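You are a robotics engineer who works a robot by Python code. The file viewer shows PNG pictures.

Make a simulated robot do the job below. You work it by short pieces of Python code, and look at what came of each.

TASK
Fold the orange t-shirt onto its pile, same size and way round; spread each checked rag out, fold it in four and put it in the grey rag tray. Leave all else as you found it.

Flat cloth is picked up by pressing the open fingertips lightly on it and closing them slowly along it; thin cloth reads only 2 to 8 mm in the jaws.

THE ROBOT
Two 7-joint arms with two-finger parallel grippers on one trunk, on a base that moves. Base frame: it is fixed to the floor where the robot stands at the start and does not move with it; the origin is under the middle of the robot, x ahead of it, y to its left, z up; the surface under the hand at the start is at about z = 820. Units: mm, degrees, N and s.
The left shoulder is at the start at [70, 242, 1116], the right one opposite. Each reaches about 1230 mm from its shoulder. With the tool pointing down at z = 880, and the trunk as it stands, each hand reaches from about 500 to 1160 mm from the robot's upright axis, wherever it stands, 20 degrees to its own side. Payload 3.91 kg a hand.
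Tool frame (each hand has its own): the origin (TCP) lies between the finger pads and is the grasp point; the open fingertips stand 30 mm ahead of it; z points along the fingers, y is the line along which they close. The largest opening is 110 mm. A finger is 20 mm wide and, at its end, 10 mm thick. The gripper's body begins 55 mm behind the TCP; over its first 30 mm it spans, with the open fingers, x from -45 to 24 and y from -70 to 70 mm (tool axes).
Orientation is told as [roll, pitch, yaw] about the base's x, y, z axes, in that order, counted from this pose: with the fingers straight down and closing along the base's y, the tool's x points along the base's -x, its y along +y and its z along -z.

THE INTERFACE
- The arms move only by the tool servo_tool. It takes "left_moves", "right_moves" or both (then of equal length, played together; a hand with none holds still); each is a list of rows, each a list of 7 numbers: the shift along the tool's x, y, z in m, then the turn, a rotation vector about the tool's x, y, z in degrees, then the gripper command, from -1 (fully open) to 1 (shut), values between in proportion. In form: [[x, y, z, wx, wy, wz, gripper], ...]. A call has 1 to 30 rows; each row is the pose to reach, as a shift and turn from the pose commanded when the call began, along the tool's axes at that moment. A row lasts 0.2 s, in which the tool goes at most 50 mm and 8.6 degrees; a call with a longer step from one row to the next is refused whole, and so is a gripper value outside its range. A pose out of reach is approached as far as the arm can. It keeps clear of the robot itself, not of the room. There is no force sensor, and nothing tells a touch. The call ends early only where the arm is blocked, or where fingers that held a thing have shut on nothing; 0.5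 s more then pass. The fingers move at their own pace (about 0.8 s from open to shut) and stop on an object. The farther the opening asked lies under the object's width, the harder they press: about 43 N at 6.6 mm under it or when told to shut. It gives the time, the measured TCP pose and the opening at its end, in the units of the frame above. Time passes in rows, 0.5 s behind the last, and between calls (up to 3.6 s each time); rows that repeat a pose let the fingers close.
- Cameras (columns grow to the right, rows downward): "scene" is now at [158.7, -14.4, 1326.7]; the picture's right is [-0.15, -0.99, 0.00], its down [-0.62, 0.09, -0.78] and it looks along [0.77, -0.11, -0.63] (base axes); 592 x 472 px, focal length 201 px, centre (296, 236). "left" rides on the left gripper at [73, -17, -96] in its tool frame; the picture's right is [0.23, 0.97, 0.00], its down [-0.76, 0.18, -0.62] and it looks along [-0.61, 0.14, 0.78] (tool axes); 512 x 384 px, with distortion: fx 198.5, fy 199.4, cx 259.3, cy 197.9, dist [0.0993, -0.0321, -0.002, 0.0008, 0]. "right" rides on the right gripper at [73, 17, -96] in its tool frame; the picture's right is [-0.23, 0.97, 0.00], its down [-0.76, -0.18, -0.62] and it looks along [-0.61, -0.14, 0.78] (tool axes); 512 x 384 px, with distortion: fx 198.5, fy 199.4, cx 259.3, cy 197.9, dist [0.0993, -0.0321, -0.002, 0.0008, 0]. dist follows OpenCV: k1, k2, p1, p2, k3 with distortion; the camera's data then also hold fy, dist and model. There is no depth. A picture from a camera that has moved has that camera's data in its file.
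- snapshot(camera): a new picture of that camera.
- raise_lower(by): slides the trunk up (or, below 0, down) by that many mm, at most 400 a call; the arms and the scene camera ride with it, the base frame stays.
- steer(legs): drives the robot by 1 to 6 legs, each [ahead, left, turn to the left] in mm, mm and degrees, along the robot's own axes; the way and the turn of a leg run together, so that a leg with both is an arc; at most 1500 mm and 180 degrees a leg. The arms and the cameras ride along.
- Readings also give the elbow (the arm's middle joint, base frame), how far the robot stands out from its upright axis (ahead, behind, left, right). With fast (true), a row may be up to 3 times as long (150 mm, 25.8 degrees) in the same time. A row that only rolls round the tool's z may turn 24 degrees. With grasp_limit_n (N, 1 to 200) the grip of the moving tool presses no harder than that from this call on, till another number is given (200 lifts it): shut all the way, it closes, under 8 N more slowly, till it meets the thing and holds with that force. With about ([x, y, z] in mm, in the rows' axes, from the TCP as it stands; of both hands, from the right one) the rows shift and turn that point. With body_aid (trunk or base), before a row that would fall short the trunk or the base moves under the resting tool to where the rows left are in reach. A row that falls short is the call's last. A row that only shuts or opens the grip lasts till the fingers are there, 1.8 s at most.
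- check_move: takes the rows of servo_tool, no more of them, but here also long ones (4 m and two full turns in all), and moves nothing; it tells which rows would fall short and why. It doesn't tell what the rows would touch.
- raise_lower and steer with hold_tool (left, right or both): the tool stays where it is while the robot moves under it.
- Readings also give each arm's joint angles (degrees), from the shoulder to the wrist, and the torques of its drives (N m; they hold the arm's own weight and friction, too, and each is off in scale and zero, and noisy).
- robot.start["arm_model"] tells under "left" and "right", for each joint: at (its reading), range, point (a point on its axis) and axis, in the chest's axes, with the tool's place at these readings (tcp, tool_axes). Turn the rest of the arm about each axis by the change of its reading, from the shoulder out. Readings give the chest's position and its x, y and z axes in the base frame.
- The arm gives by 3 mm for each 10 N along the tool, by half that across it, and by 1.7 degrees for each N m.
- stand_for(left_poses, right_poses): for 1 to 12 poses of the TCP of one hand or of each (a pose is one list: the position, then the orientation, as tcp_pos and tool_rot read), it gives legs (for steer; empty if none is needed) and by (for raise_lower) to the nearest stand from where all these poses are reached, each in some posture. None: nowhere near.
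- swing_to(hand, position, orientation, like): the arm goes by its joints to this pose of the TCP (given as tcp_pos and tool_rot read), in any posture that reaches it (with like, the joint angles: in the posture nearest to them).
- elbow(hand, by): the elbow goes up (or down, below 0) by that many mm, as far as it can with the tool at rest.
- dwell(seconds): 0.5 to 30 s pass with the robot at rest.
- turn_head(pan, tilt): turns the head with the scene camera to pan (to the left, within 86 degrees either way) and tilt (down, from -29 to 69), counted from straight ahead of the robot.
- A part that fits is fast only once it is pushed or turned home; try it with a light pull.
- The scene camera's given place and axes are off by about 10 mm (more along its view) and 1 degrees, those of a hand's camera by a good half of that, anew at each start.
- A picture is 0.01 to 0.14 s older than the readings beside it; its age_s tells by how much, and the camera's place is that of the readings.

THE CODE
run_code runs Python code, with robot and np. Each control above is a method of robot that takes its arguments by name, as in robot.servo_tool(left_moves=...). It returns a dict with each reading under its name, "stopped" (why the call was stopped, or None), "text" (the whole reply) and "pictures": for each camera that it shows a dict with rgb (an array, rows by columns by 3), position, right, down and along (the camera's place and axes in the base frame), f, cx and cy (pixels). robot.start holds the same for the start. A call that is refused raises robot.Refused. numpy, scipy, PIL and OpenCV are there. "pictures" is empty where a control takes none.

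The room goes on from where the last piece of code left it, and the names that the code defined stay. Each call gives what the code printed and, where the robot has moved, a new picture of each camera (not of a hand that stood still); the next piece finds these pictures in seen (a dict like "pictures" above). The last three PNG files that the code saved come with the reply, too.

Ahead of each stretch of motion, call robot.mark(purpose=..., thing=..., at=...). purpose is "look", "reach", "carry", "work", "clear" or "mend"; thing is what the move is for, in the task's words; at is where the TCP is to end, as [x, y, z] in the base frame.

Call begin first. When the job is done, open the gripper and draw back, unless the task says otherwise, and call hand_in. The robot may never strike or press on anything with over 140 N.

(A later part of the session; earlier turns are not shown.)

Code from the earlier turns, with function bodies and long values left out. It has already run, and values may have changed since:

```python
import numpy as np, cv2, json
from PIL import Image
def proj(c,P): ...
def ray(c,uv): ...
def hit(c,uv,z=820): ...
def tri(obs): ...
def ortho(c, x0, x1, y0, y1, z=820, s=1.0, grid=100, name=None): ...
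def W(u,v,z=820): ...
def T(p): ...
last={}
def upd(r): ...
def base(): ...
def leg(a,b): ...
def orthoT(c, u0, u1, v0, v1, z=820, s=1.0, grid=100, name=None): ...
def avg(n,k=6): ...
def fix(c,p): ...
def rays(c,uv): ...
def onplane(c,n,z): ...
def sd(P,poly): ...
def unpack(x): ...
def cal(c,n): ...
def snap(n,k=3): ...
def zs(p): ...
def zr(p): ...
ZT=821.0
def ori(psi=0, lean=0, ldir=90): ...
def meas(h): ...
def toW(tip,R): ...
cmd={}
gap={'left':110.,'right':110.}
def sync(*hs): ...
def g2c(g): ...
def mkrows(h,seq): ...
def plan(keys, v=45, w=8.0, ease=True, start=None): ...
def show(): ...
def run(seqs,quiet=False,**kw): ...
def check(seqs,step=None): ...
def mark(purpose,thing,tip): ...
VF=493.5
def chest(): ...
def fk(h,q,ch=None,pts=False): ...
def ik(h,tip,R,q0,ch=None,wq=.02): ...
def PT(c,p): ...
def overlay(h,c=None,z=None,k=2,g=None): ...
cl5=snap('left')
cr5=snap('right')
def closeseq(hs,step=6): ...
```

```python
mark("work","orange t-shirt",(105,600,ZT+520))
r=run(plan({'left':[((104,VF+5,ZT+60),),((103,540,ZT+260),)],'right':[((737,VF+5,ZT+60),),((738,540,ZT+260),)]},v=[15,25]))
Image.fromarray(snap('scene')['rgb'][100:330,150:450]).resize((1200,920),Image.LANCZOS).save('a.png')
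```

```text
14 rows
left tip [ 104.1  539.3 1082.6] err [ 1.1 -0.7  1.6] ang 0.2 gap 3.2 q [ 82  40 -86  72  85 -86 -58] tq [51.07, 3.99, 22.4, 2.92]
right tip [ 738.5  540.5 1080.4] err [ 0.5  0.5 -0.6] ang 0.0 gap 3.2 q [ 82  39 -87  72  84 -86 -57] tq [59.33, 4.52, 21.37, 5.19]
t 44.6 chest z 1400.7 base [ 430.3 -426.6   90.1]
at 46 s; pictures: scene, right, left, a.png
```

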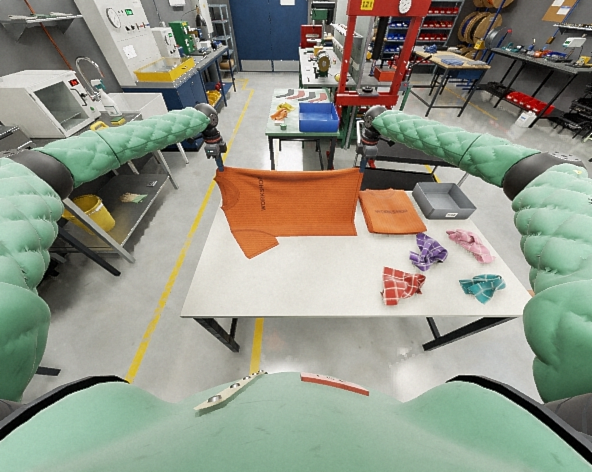

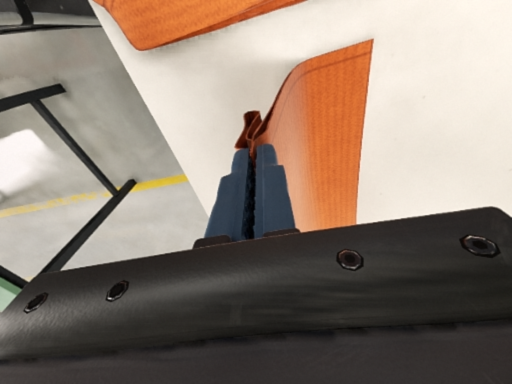

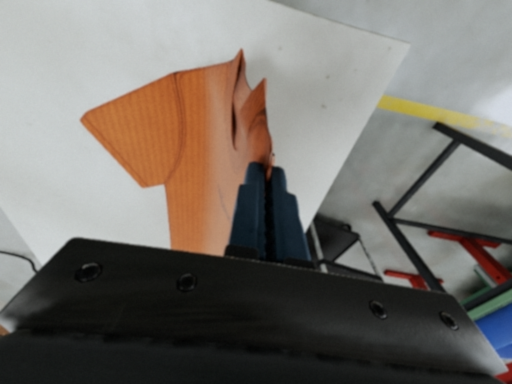

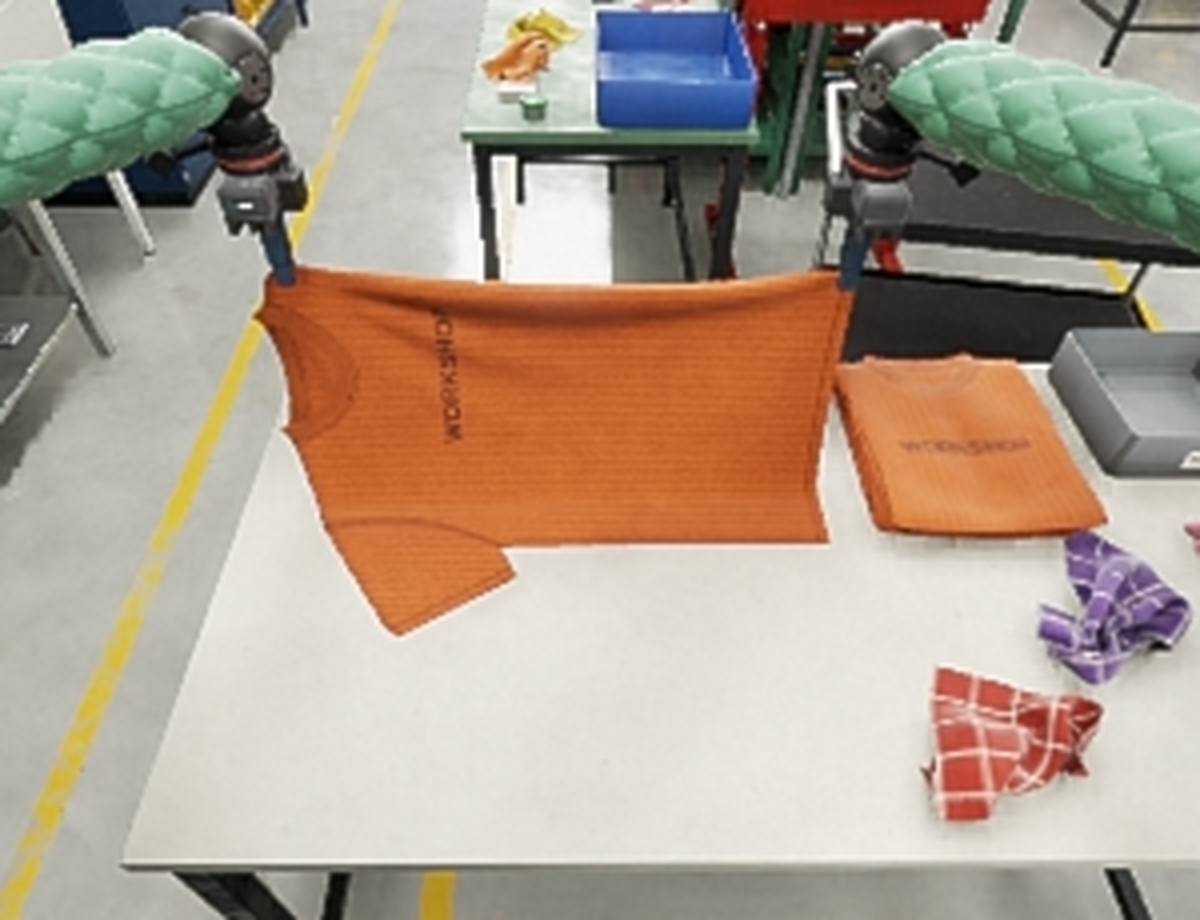

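```python
r=run(plan({'left':[((101,620,ZT+525),)],'right':[((739,620,ZT+525),)]},v=28))
Image.fromarray(snap('scene')['rgb'][40:270,150:450]).resize((1200,920),Image.LANCZOS).save('a.png')
```

```text
11 rows
left tip [ 102.7  619.3 1348.1] err [ 1.7 -0.7  2.1] ang 0.3 gap 3.2 q [  98   29  -82   50   88 -102  -69] tq [55.84, -0.95, 18.5, 1.97]
right tip [ 739.2  620.5 1346.2] err [0.2 0.5 0.2] ang 0.3 gap 3.2 q [  98   28  -82   50   87 -102  -68] tq [65.32, 0.45, 17.28, 4.15]
t 48.1 chest z 1400.2 base [ 430.3 -426.6   90.1]
at 49 s; pictures: scene, right, left, a.png
```

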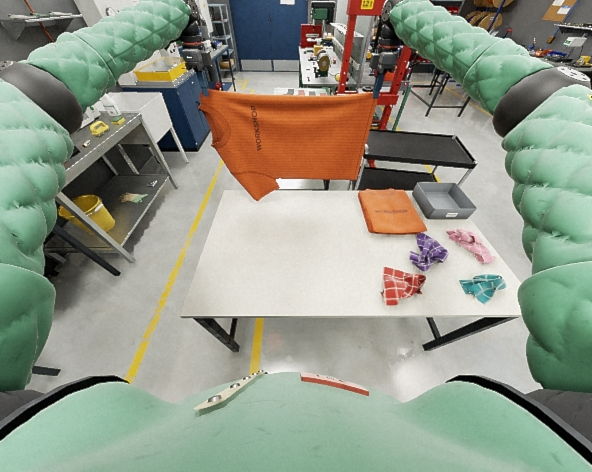

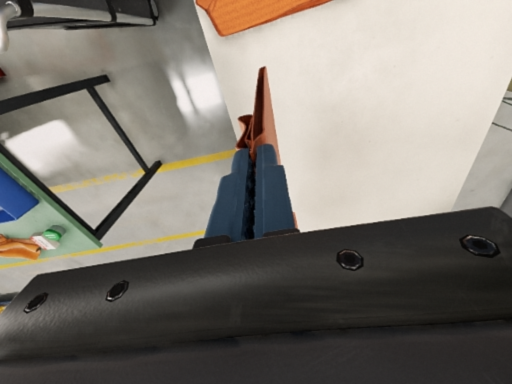

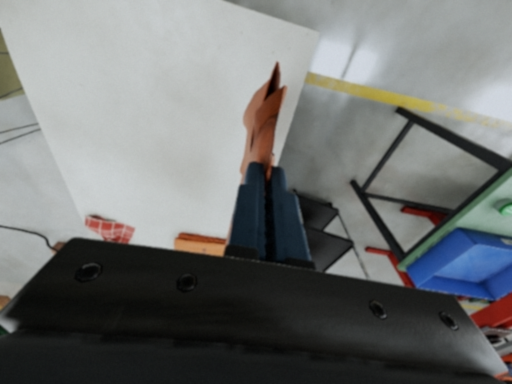

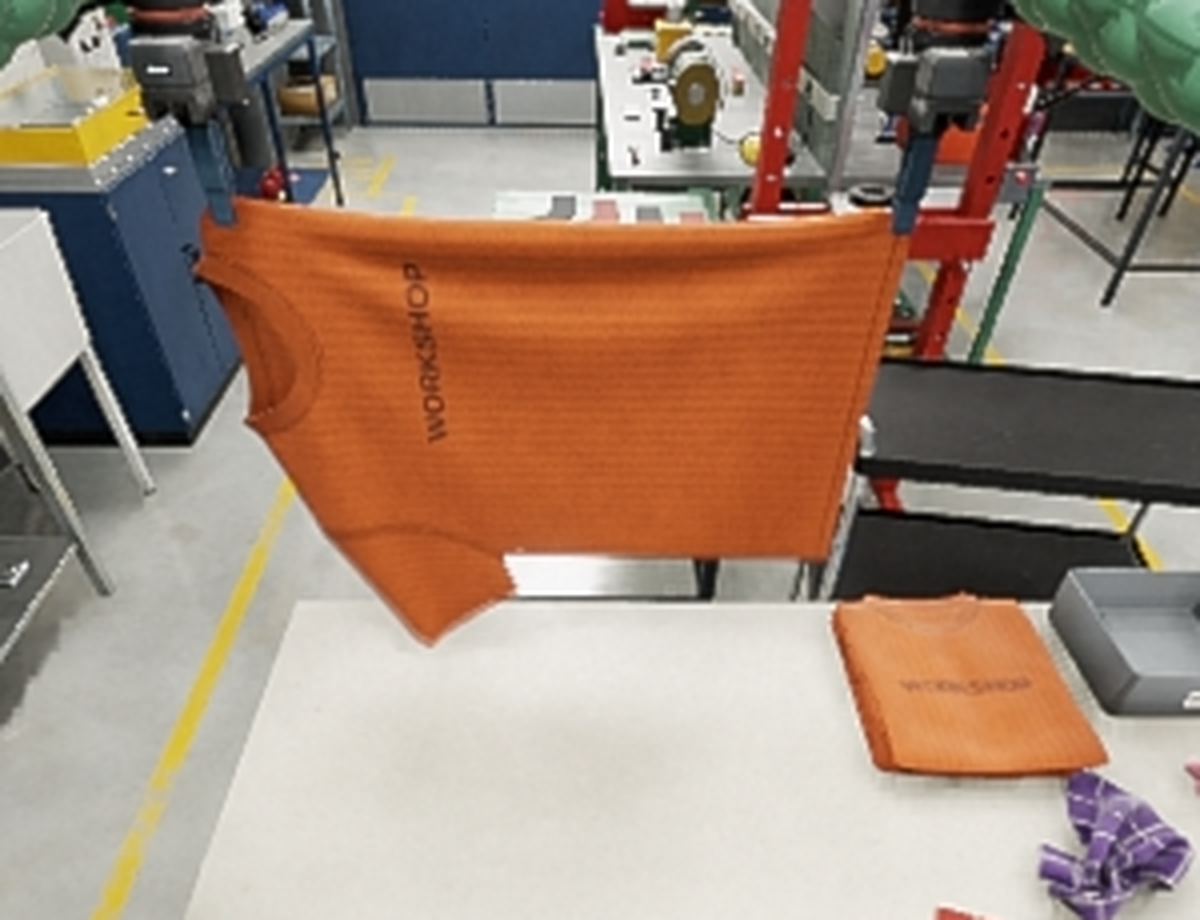

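```python
mark("work","orange t-shirt",(101,115,ZT+16))
def both(L,u0,u1): return {'left':[((u0,v,z),ori(-90,a,90)) for v,z,a in L],'right':[((u1,v,z),ori(90,a,90)) for v,z,a in L]}
sq=plan(both([(560,ZT+490,3),(400,ZT+330,15),(220,ZT+130,32),(135,ZT+40,40),(115,ZT+16,42)],101,739),v=[28,30,30,25,15])
check(sq)
r=run(sq)
sc=snap('scene');orthoT(sc,-50,850,-50,750,z=823,s=1.3,grid=50,name='a.png');
```

```text
28 rows: every row is in reach
28 rows
left tip [102.  113.7 838.7] err [ 1.  -1.3  1.7] ang 0.4 gap 3.2 q [ 46  70 -99 129  -4 -60   6] tq [18.38, 21.34, 14.89, 11.93]
right tip [738.8 114.5 837.3] err [-0.2 -0.5  0.3] ang 0.3 gap 3.2 q [ 47  68 -99 130  -5 -62   6] tq [24.27, 19.43, 14.58, 13.98]
t 56.0 chest z 1400.8 base [ 430.3 -426.6   90.1]
at 57 s; pictures: scene, right, left, a.png
```

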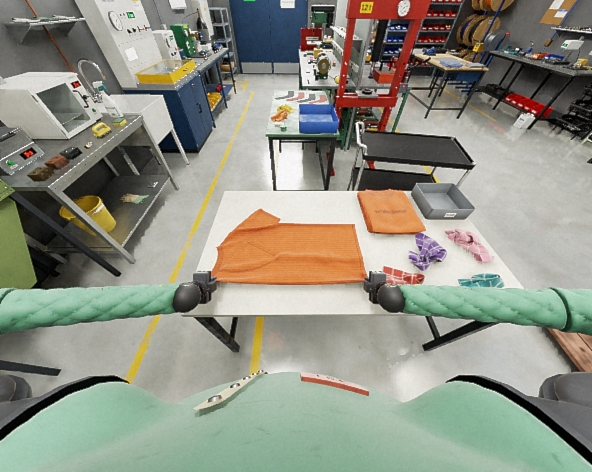

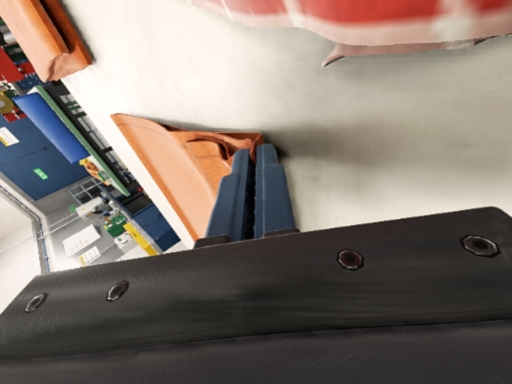

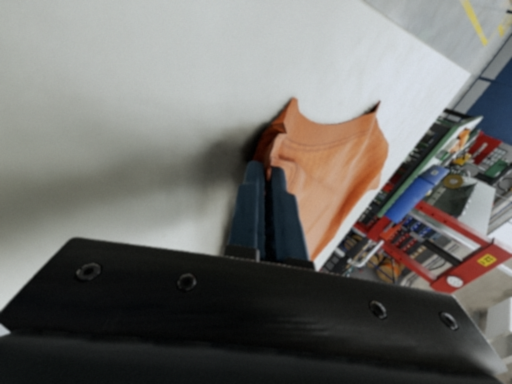

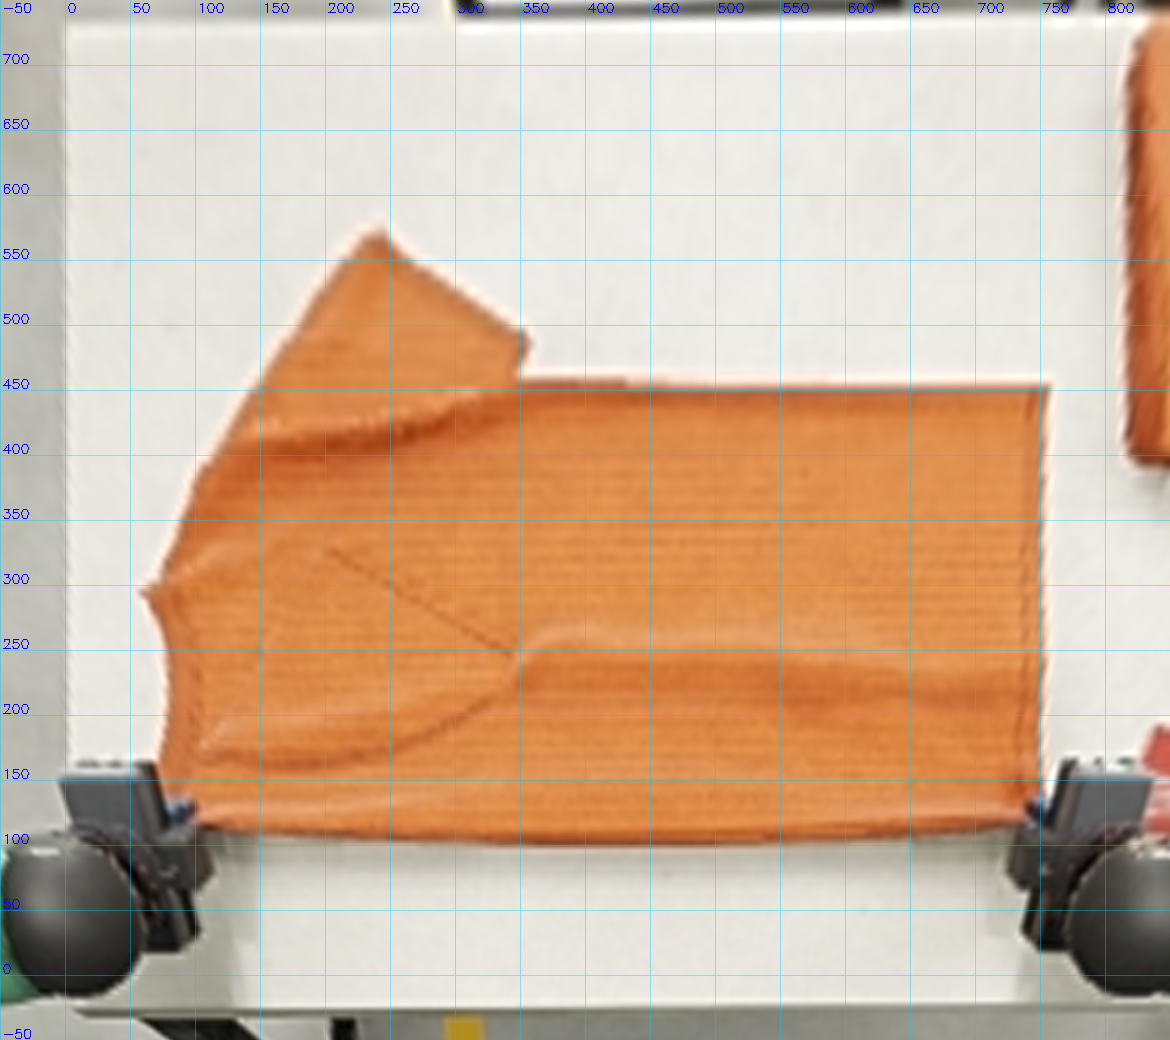

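```python
def hold(hs,gs): return {h:[(cmd[h][0],cmd[h][1],g) for g in gs] for h in hs}
def cat(*sqs): return {h:sum([s[h] for s in sqs],[]) for h in sqs[0]}
def endof(sq): return {h:s[-1] for h,s in sq.items()}
mark("clear","orange t-shirt",(101,60,ZT+60))
a=hold(['left','right'],[24])
b=plan({'left':[((99,75,ZT+32),),((105,70,ZT+110),ori(-90,30,90),40),((170,330,ZT+230),ori(-90),50)],'right':[((741,75,ZT+32),),((741,70,ZT+110),ori(90,30,90),40),((738,330,ZT+230),ori(90),50)]},v=[15,35,45],start=endof(a))
r=run(cat(a,b))
sc=snap('scene');lc=snap('left');rc=snap('right')
orthoT(sc,-50,850,-50,750,z=823,s=1.3,grid=50,name='a.png');
```

```text
15 rows
left tip [ 171.   329.1 1052.8] err [ 1.  -0.9  1.8] ang 0.3 gap 50.4 q [ 77  52 -87 107  80 -85 -35] tq [38.96, 4.94, 23.14, 4.14]
right tip [ 739.   329.8 1051.1] err [ 1.  -0.2  0.1] ang 0.2 gap 50.4 q [ 77  56 -86 106  80 -85 -40] tq [44.65, 5.94, 22.24, 6.33]
t 62.4 chest z 1401.2 base [ 430.3 -426.5   90.1]
at 62 s; pictures: scene, right, left, a.png
```

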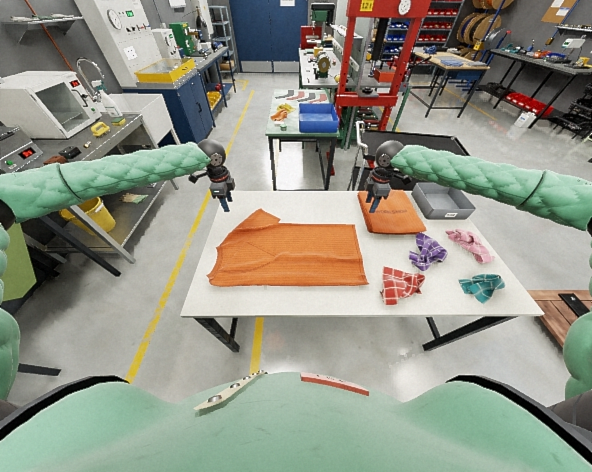

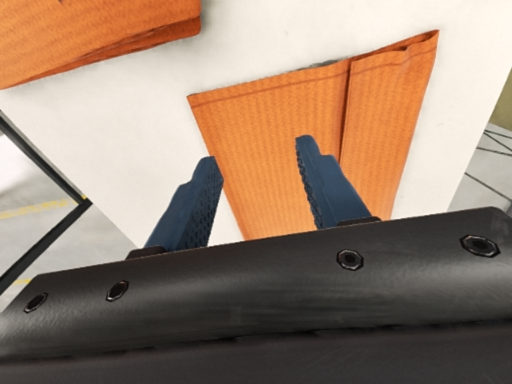

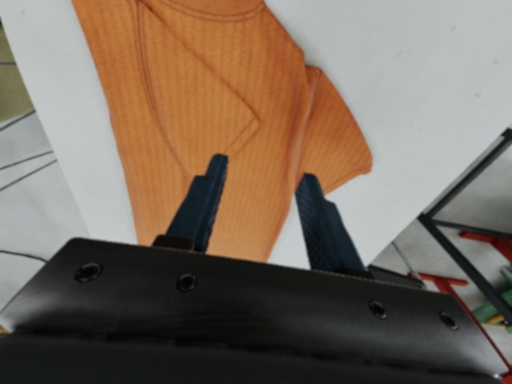

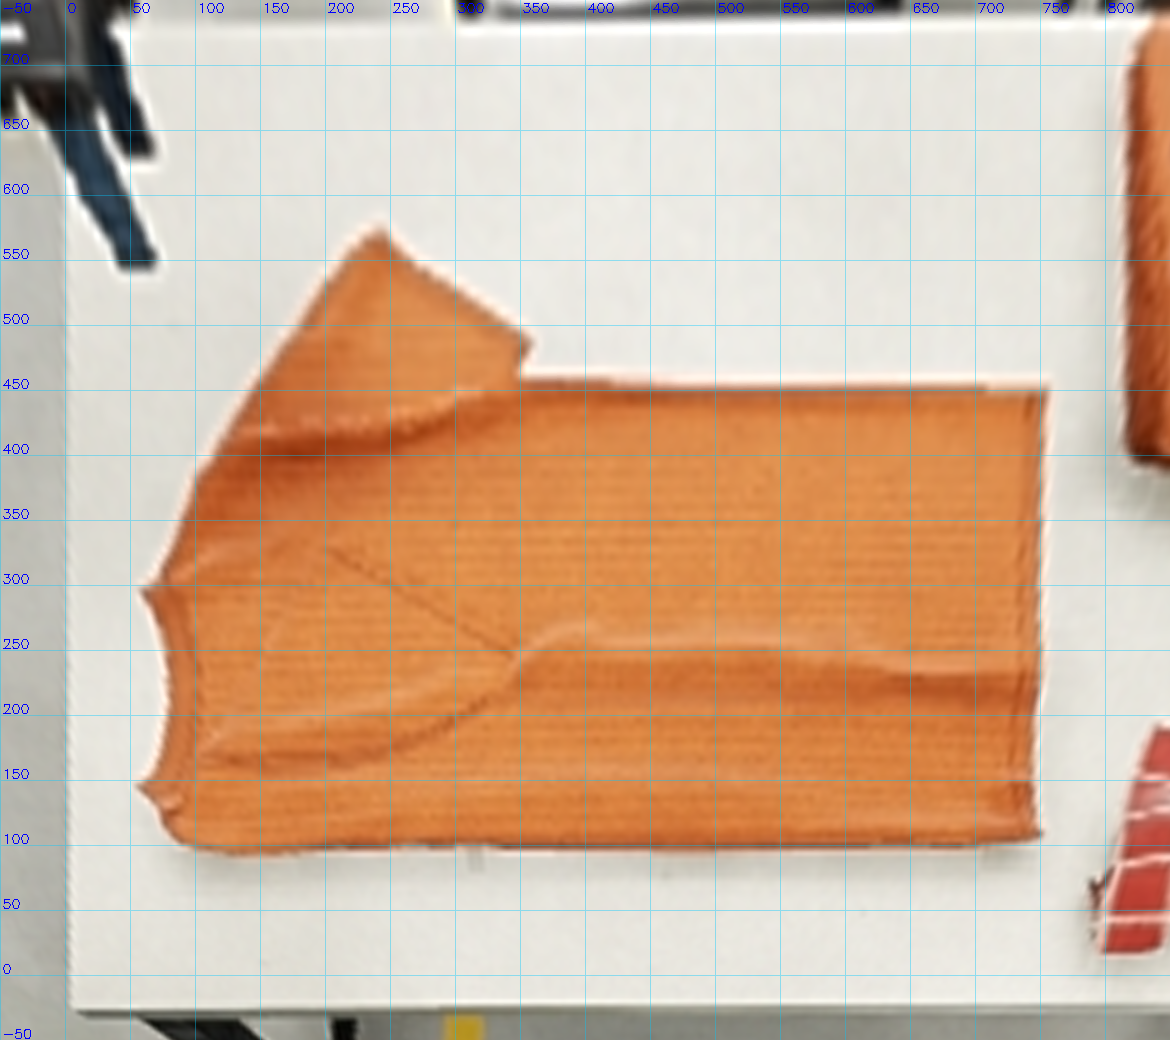

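```python
def crop(c,x0,y0,x1,y1,k,name=None):
    im=cv2.resize(c['rgb'][y0:y1,x0:x1],None,fx=k,fy=k,interpolation=cv2.INTER_CUBIC)
    if name: Image.fromarray(im).save(name)
    return im
crop(lc,60,0,400,270,4,'a.png');crop(rc,160,10,460,250,4,'b.png')
a=orthoT(lc,40,460,50,650,z=823,s=1.6,grid=50);b=orthoT(rc,400,820,50,650,z=823,s=1.6,grid=50)
Image.fromarray(np.hstack([a,b])).save('c.png')
```

```text
at 62 s; pictures: a.png, b.png, c.png
```

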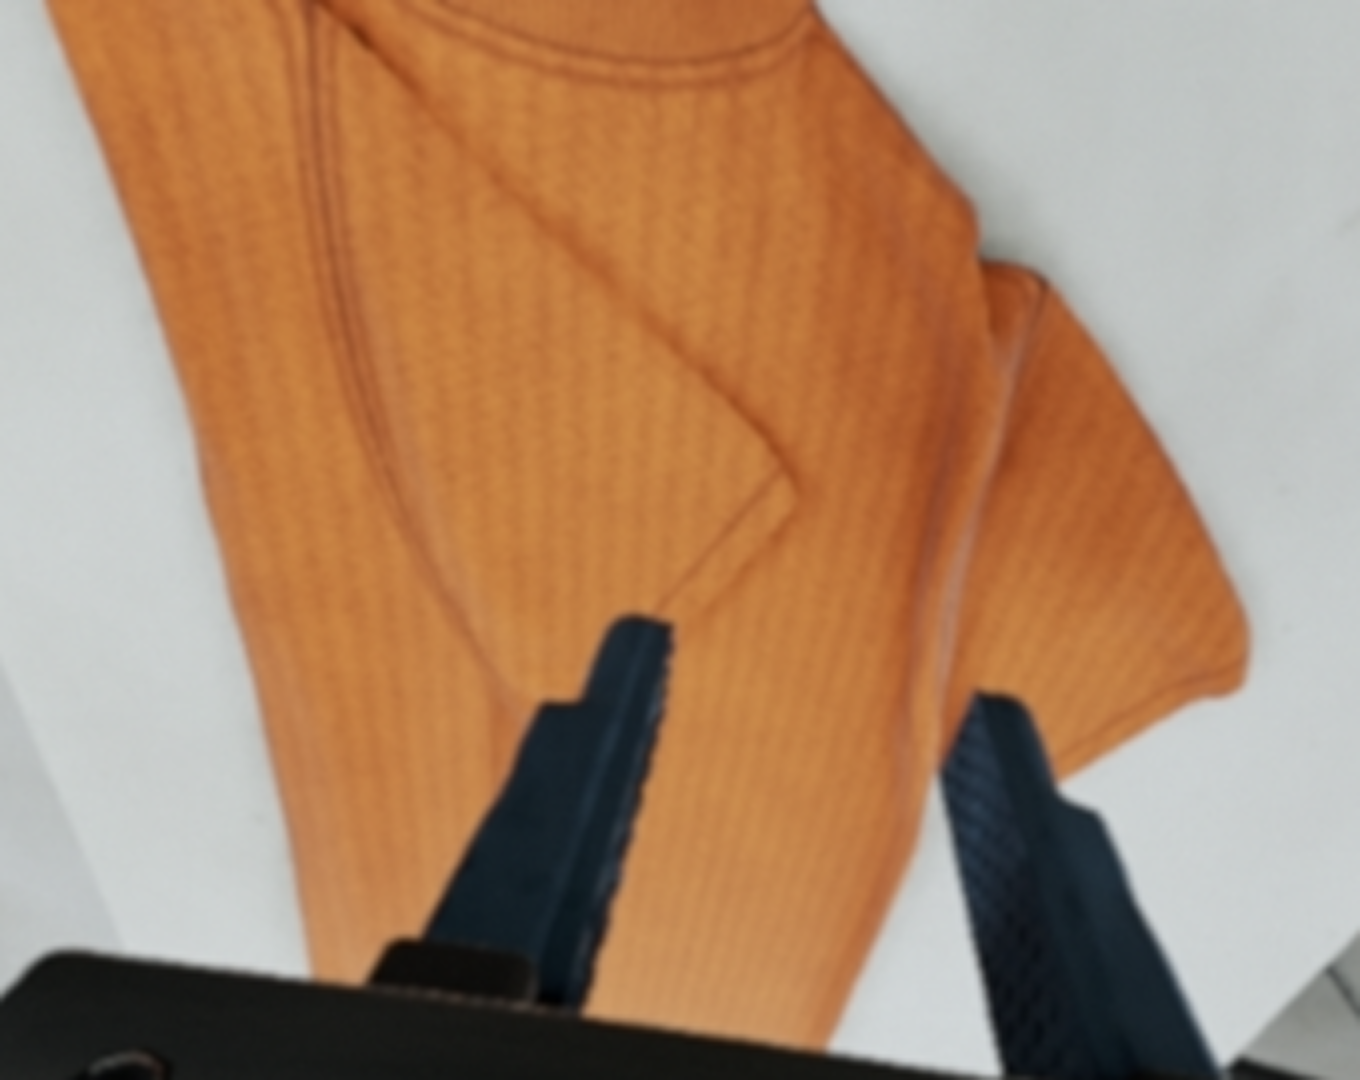

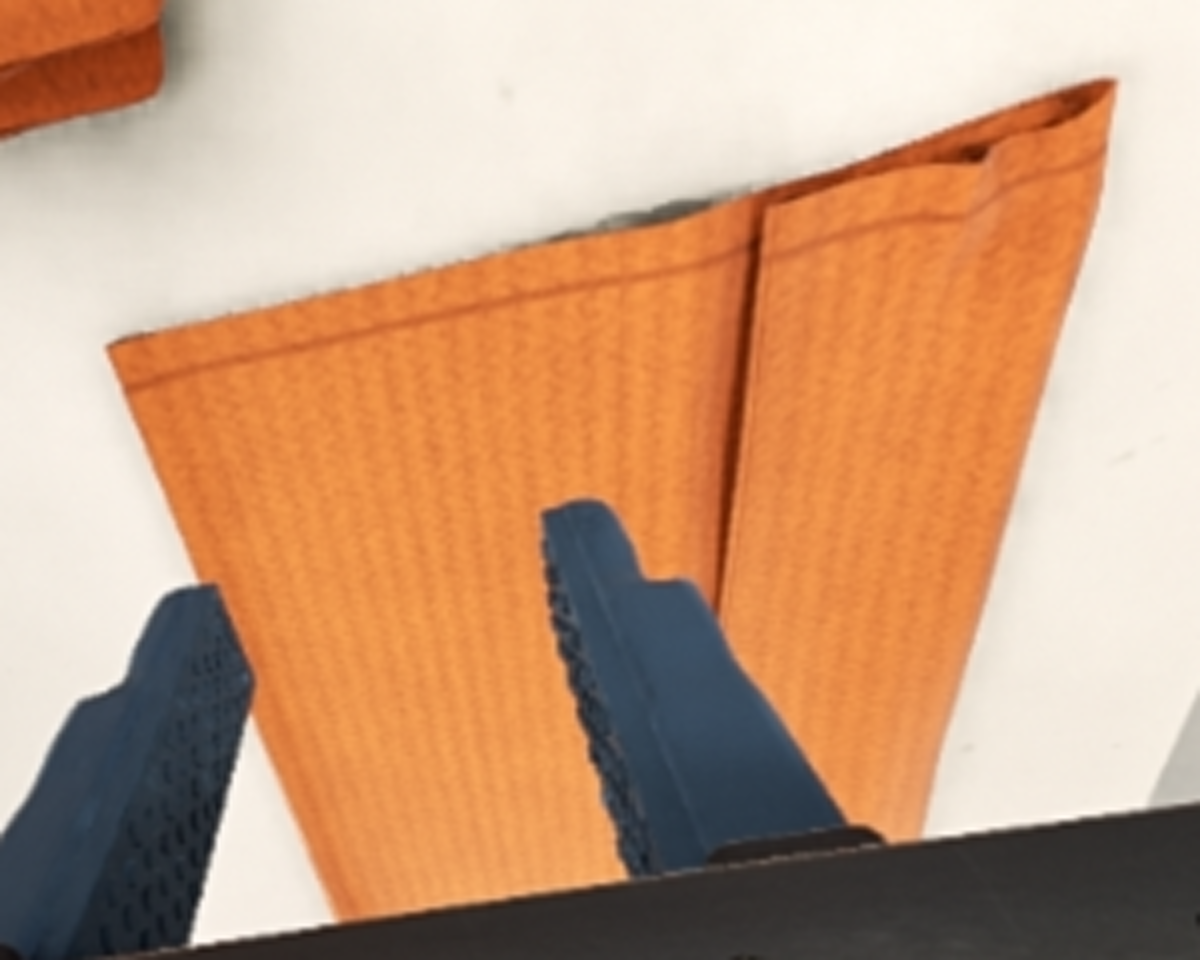

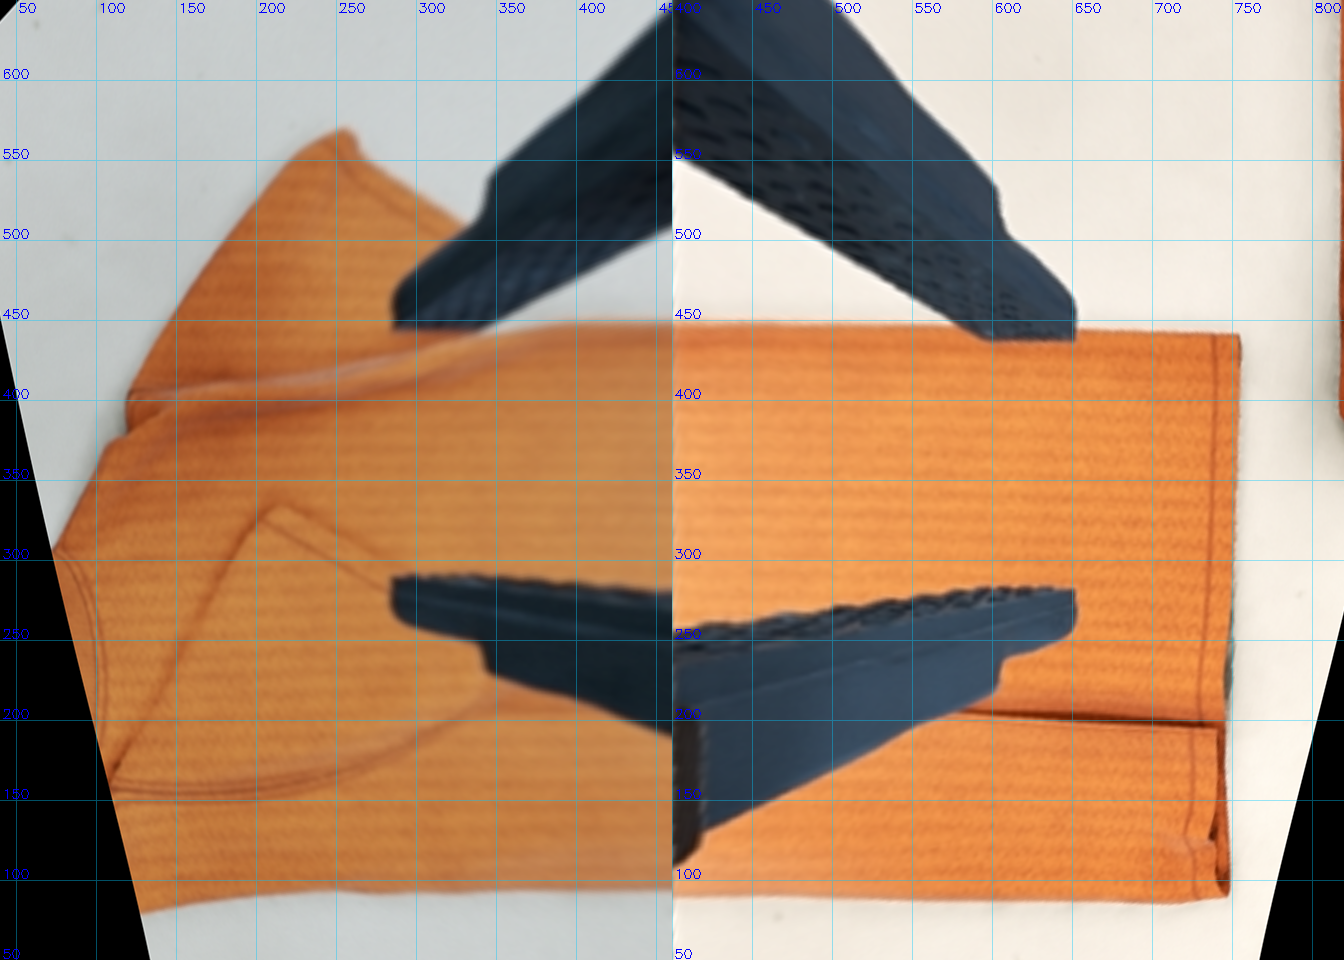

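```python
mark("reach","orange t-shirt",(238,540,ZT))
r=run(plan({'left':[((232,525,ZT+110),None,38),((238,540,ZT+30),)],'right':[((738,415,ZT+110),None,38),((738,422,ZT+30),)]}))
lc=snap('left');rc=snap('right')
Image.fromarray(overlay('left',lc,k=3)[:850]).save('a.png');Image.fromarray(overlay('right',rc,k=3)[:850]).save('b.png')
```

```text
9 rows
left tip [239.6 538.2 852.4] err [ 1.6 -1.8  1.4] ang 0.2 gap 38.4 q [ 70  26 -89  60  78 -74 -54] tq [52.7, 3.82, 19.71, 5.01]
right tip [738.6 422.1 850.2] err [ 0.6  0.1 -0.8] ang 0.2 gap 38.4 q [ 68  44 -91  83  75 -72 -49] tq [51.67, 8.9, 21.23, 7.61]
t 65.3 chest z 1400.1 base [ 430.3 -426.6   90.1]
at 65 s; pictures: scene, right, left, a.png, b.png
```

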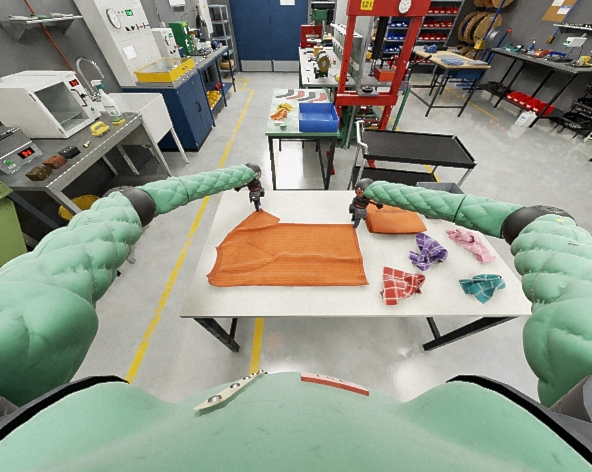

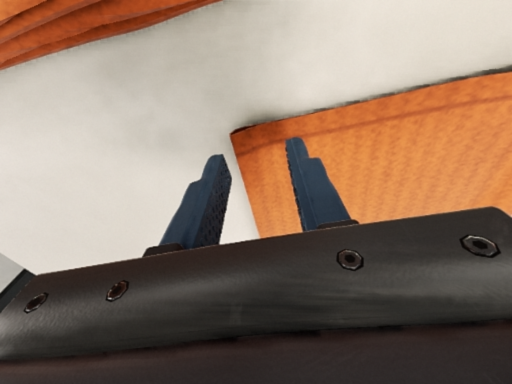

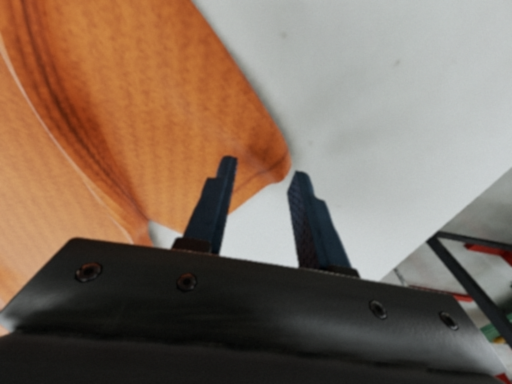

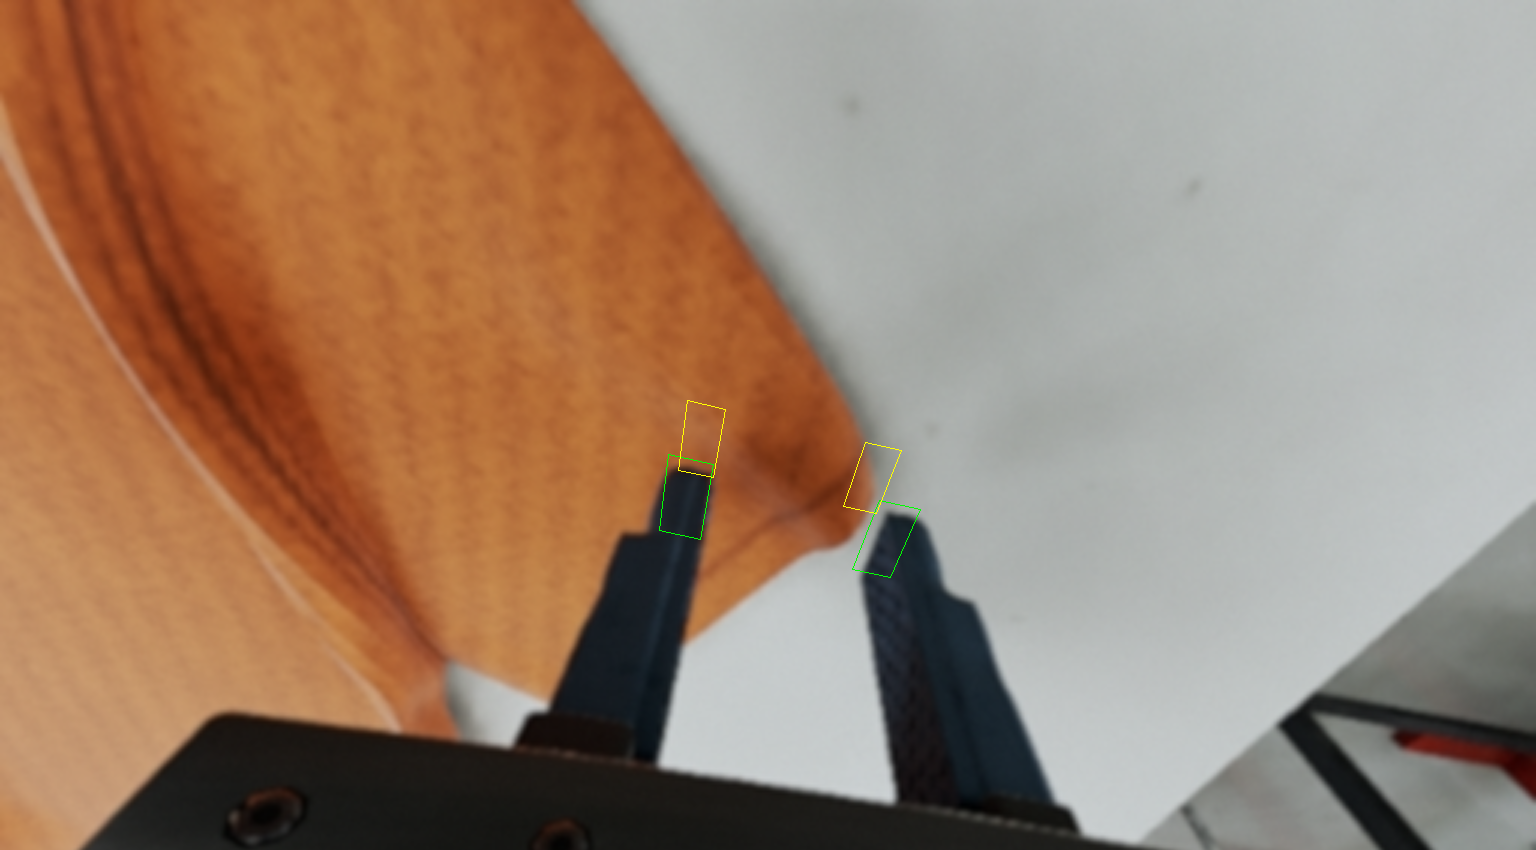

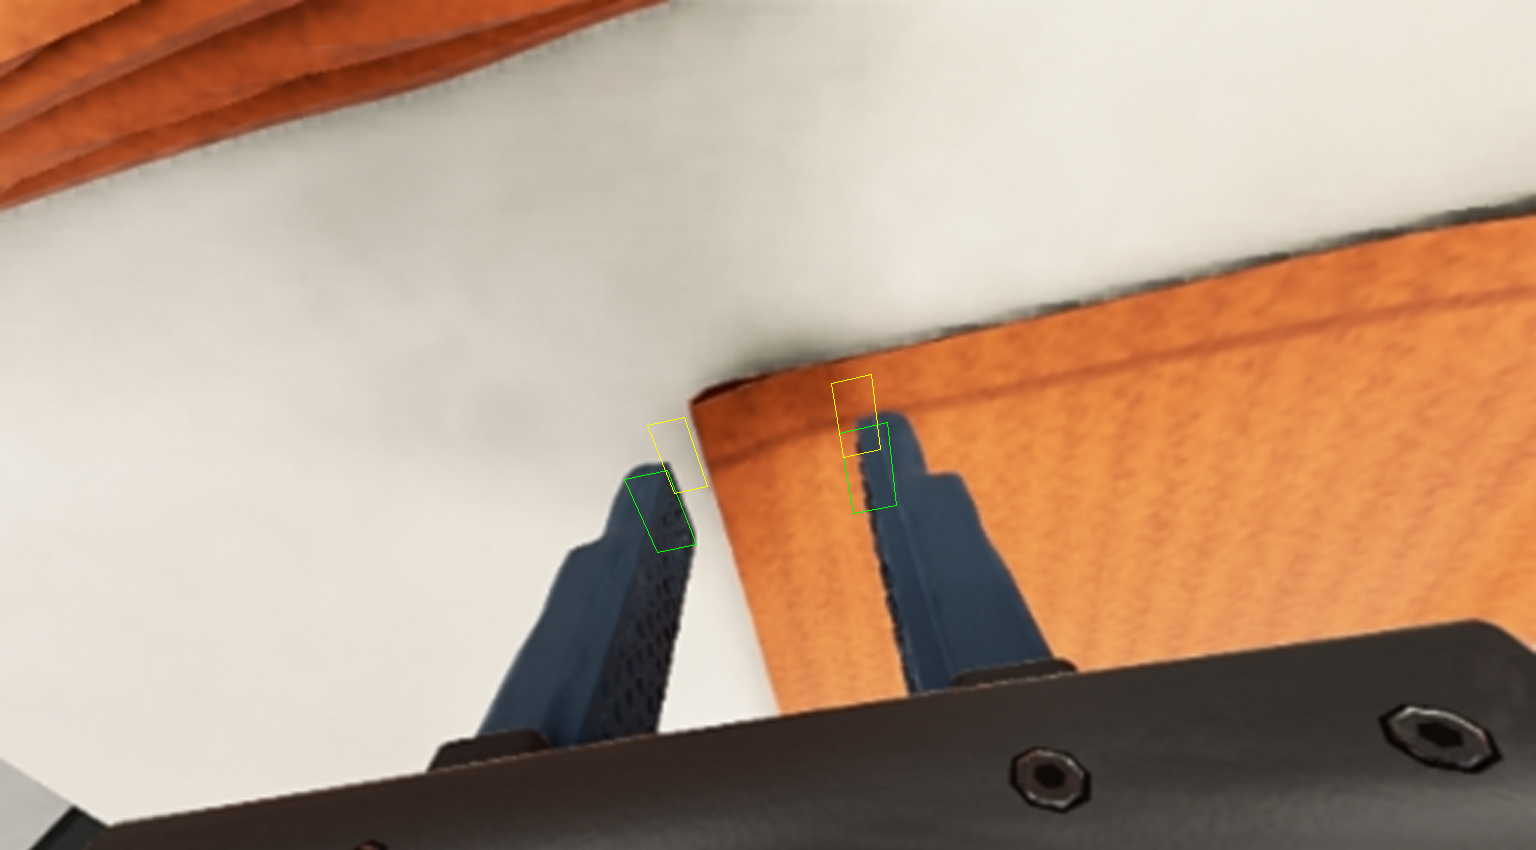

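```python
def pinch(tg,v=10,step=6):
    a=plan({h:[(p,)] for h,p in tg.items()},v=v)
    hs=list(tg);n=int(np.ceil((max(gap[h] for h in hs)-6)/step))
    b={h:[(a[h][-1][0],a[h][-1][1],g) for g in [gap[h]]+list(np.linspace(gap[h],6,n+1)[1:])+[0]] for h in hs}
    return run(cat(a,b))
r=pinch({'left':(239,539,ZT-1),'right':(738,420,ZT-.5)})
```

```text
13 rows
left tip [240.1 538.3 822.7] err [ 1.1 -0.7  2.7] ang 0.1 gap 2.4 q [ 68  24 -89  57  77 -72 -55] tq [48.86, 4.08, 16.94, 4.6]
right tip [738.4 420.9 822.1] err [0.4 0.9 1.6] ang 0.4 gap 3.2 q [ 66  43 -90  80  75 -70 -50] tq [47.93, 9.03, 18.59, 6.51]
t 69.4 chest z 1400.2 base [ 430.3 -426.6   90.1]
at 70 s; pictures: scene, right, left
```

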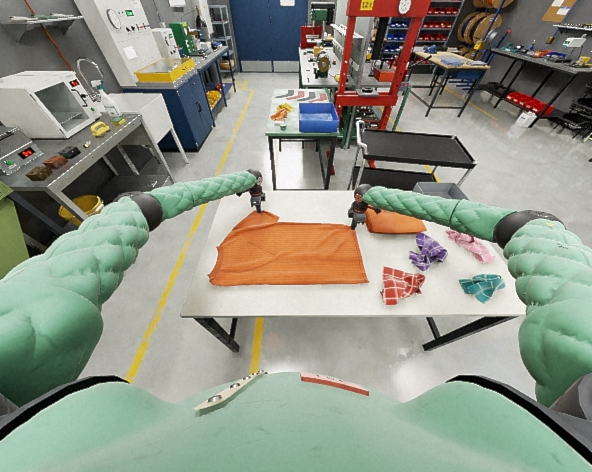

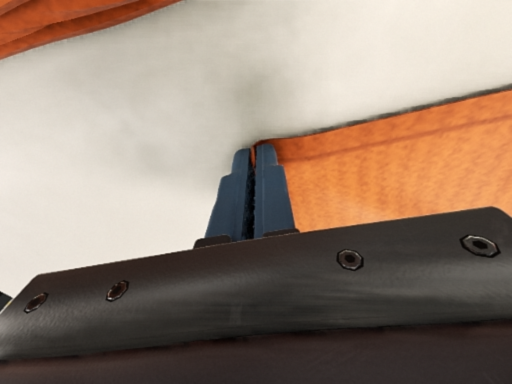

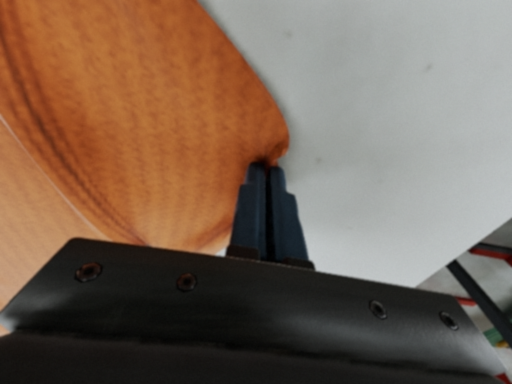

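```python
sc=snap('scene');A=orthoT(sc,0,850,50,650,z=823,s=1.3,grid=50)
mark("work","orange t-shirt",(238,190,ZT+25))
L=[(548,50,0),(515,125,5),(440,180,12),(375,195,18)];Rr=[(420,15,0),(408,42,5),(388,62,12),(368,70,18)]
r=run(plan({'left':[((236,v,ZT+z),ori(-90,a,90)) for v,z,a in L],'right':[((739,v,ZT+z),ori(90,a,90)) for v,z,a in Rr]},v=22))
sc=snap('scene');B=orthoT(sc,0,850,50,650,z=823,s=1.3,grid=50)
Image.fromarray(np.vstack([A,B])).save('a.png');crop(sc,190,170,400,300,6,'b.png');
```

```text
15 rows
left tip [ 237.2  373.6 1017.3] err [ 1.2 -1.4  1.3] ang 0.2 gap 2.4 q [ 75  47 -89 108  60 -75 -25] tq [40.71, 5.48, 23.43, 6.0]
right tip [740.1 367.  891.1] err [ 1.1 -1.   0.1] ang 0.5 gap 2.8 q [ 67  54 -91 102  56 -63 -32] tq [43.07, 11.12, 21.88, 8.6]
t 73.7 chest z 1400.2 base [ 430.3 -426.6   90.1]
at 74 s; pictures: scene, right, left, a.png, b.png
```

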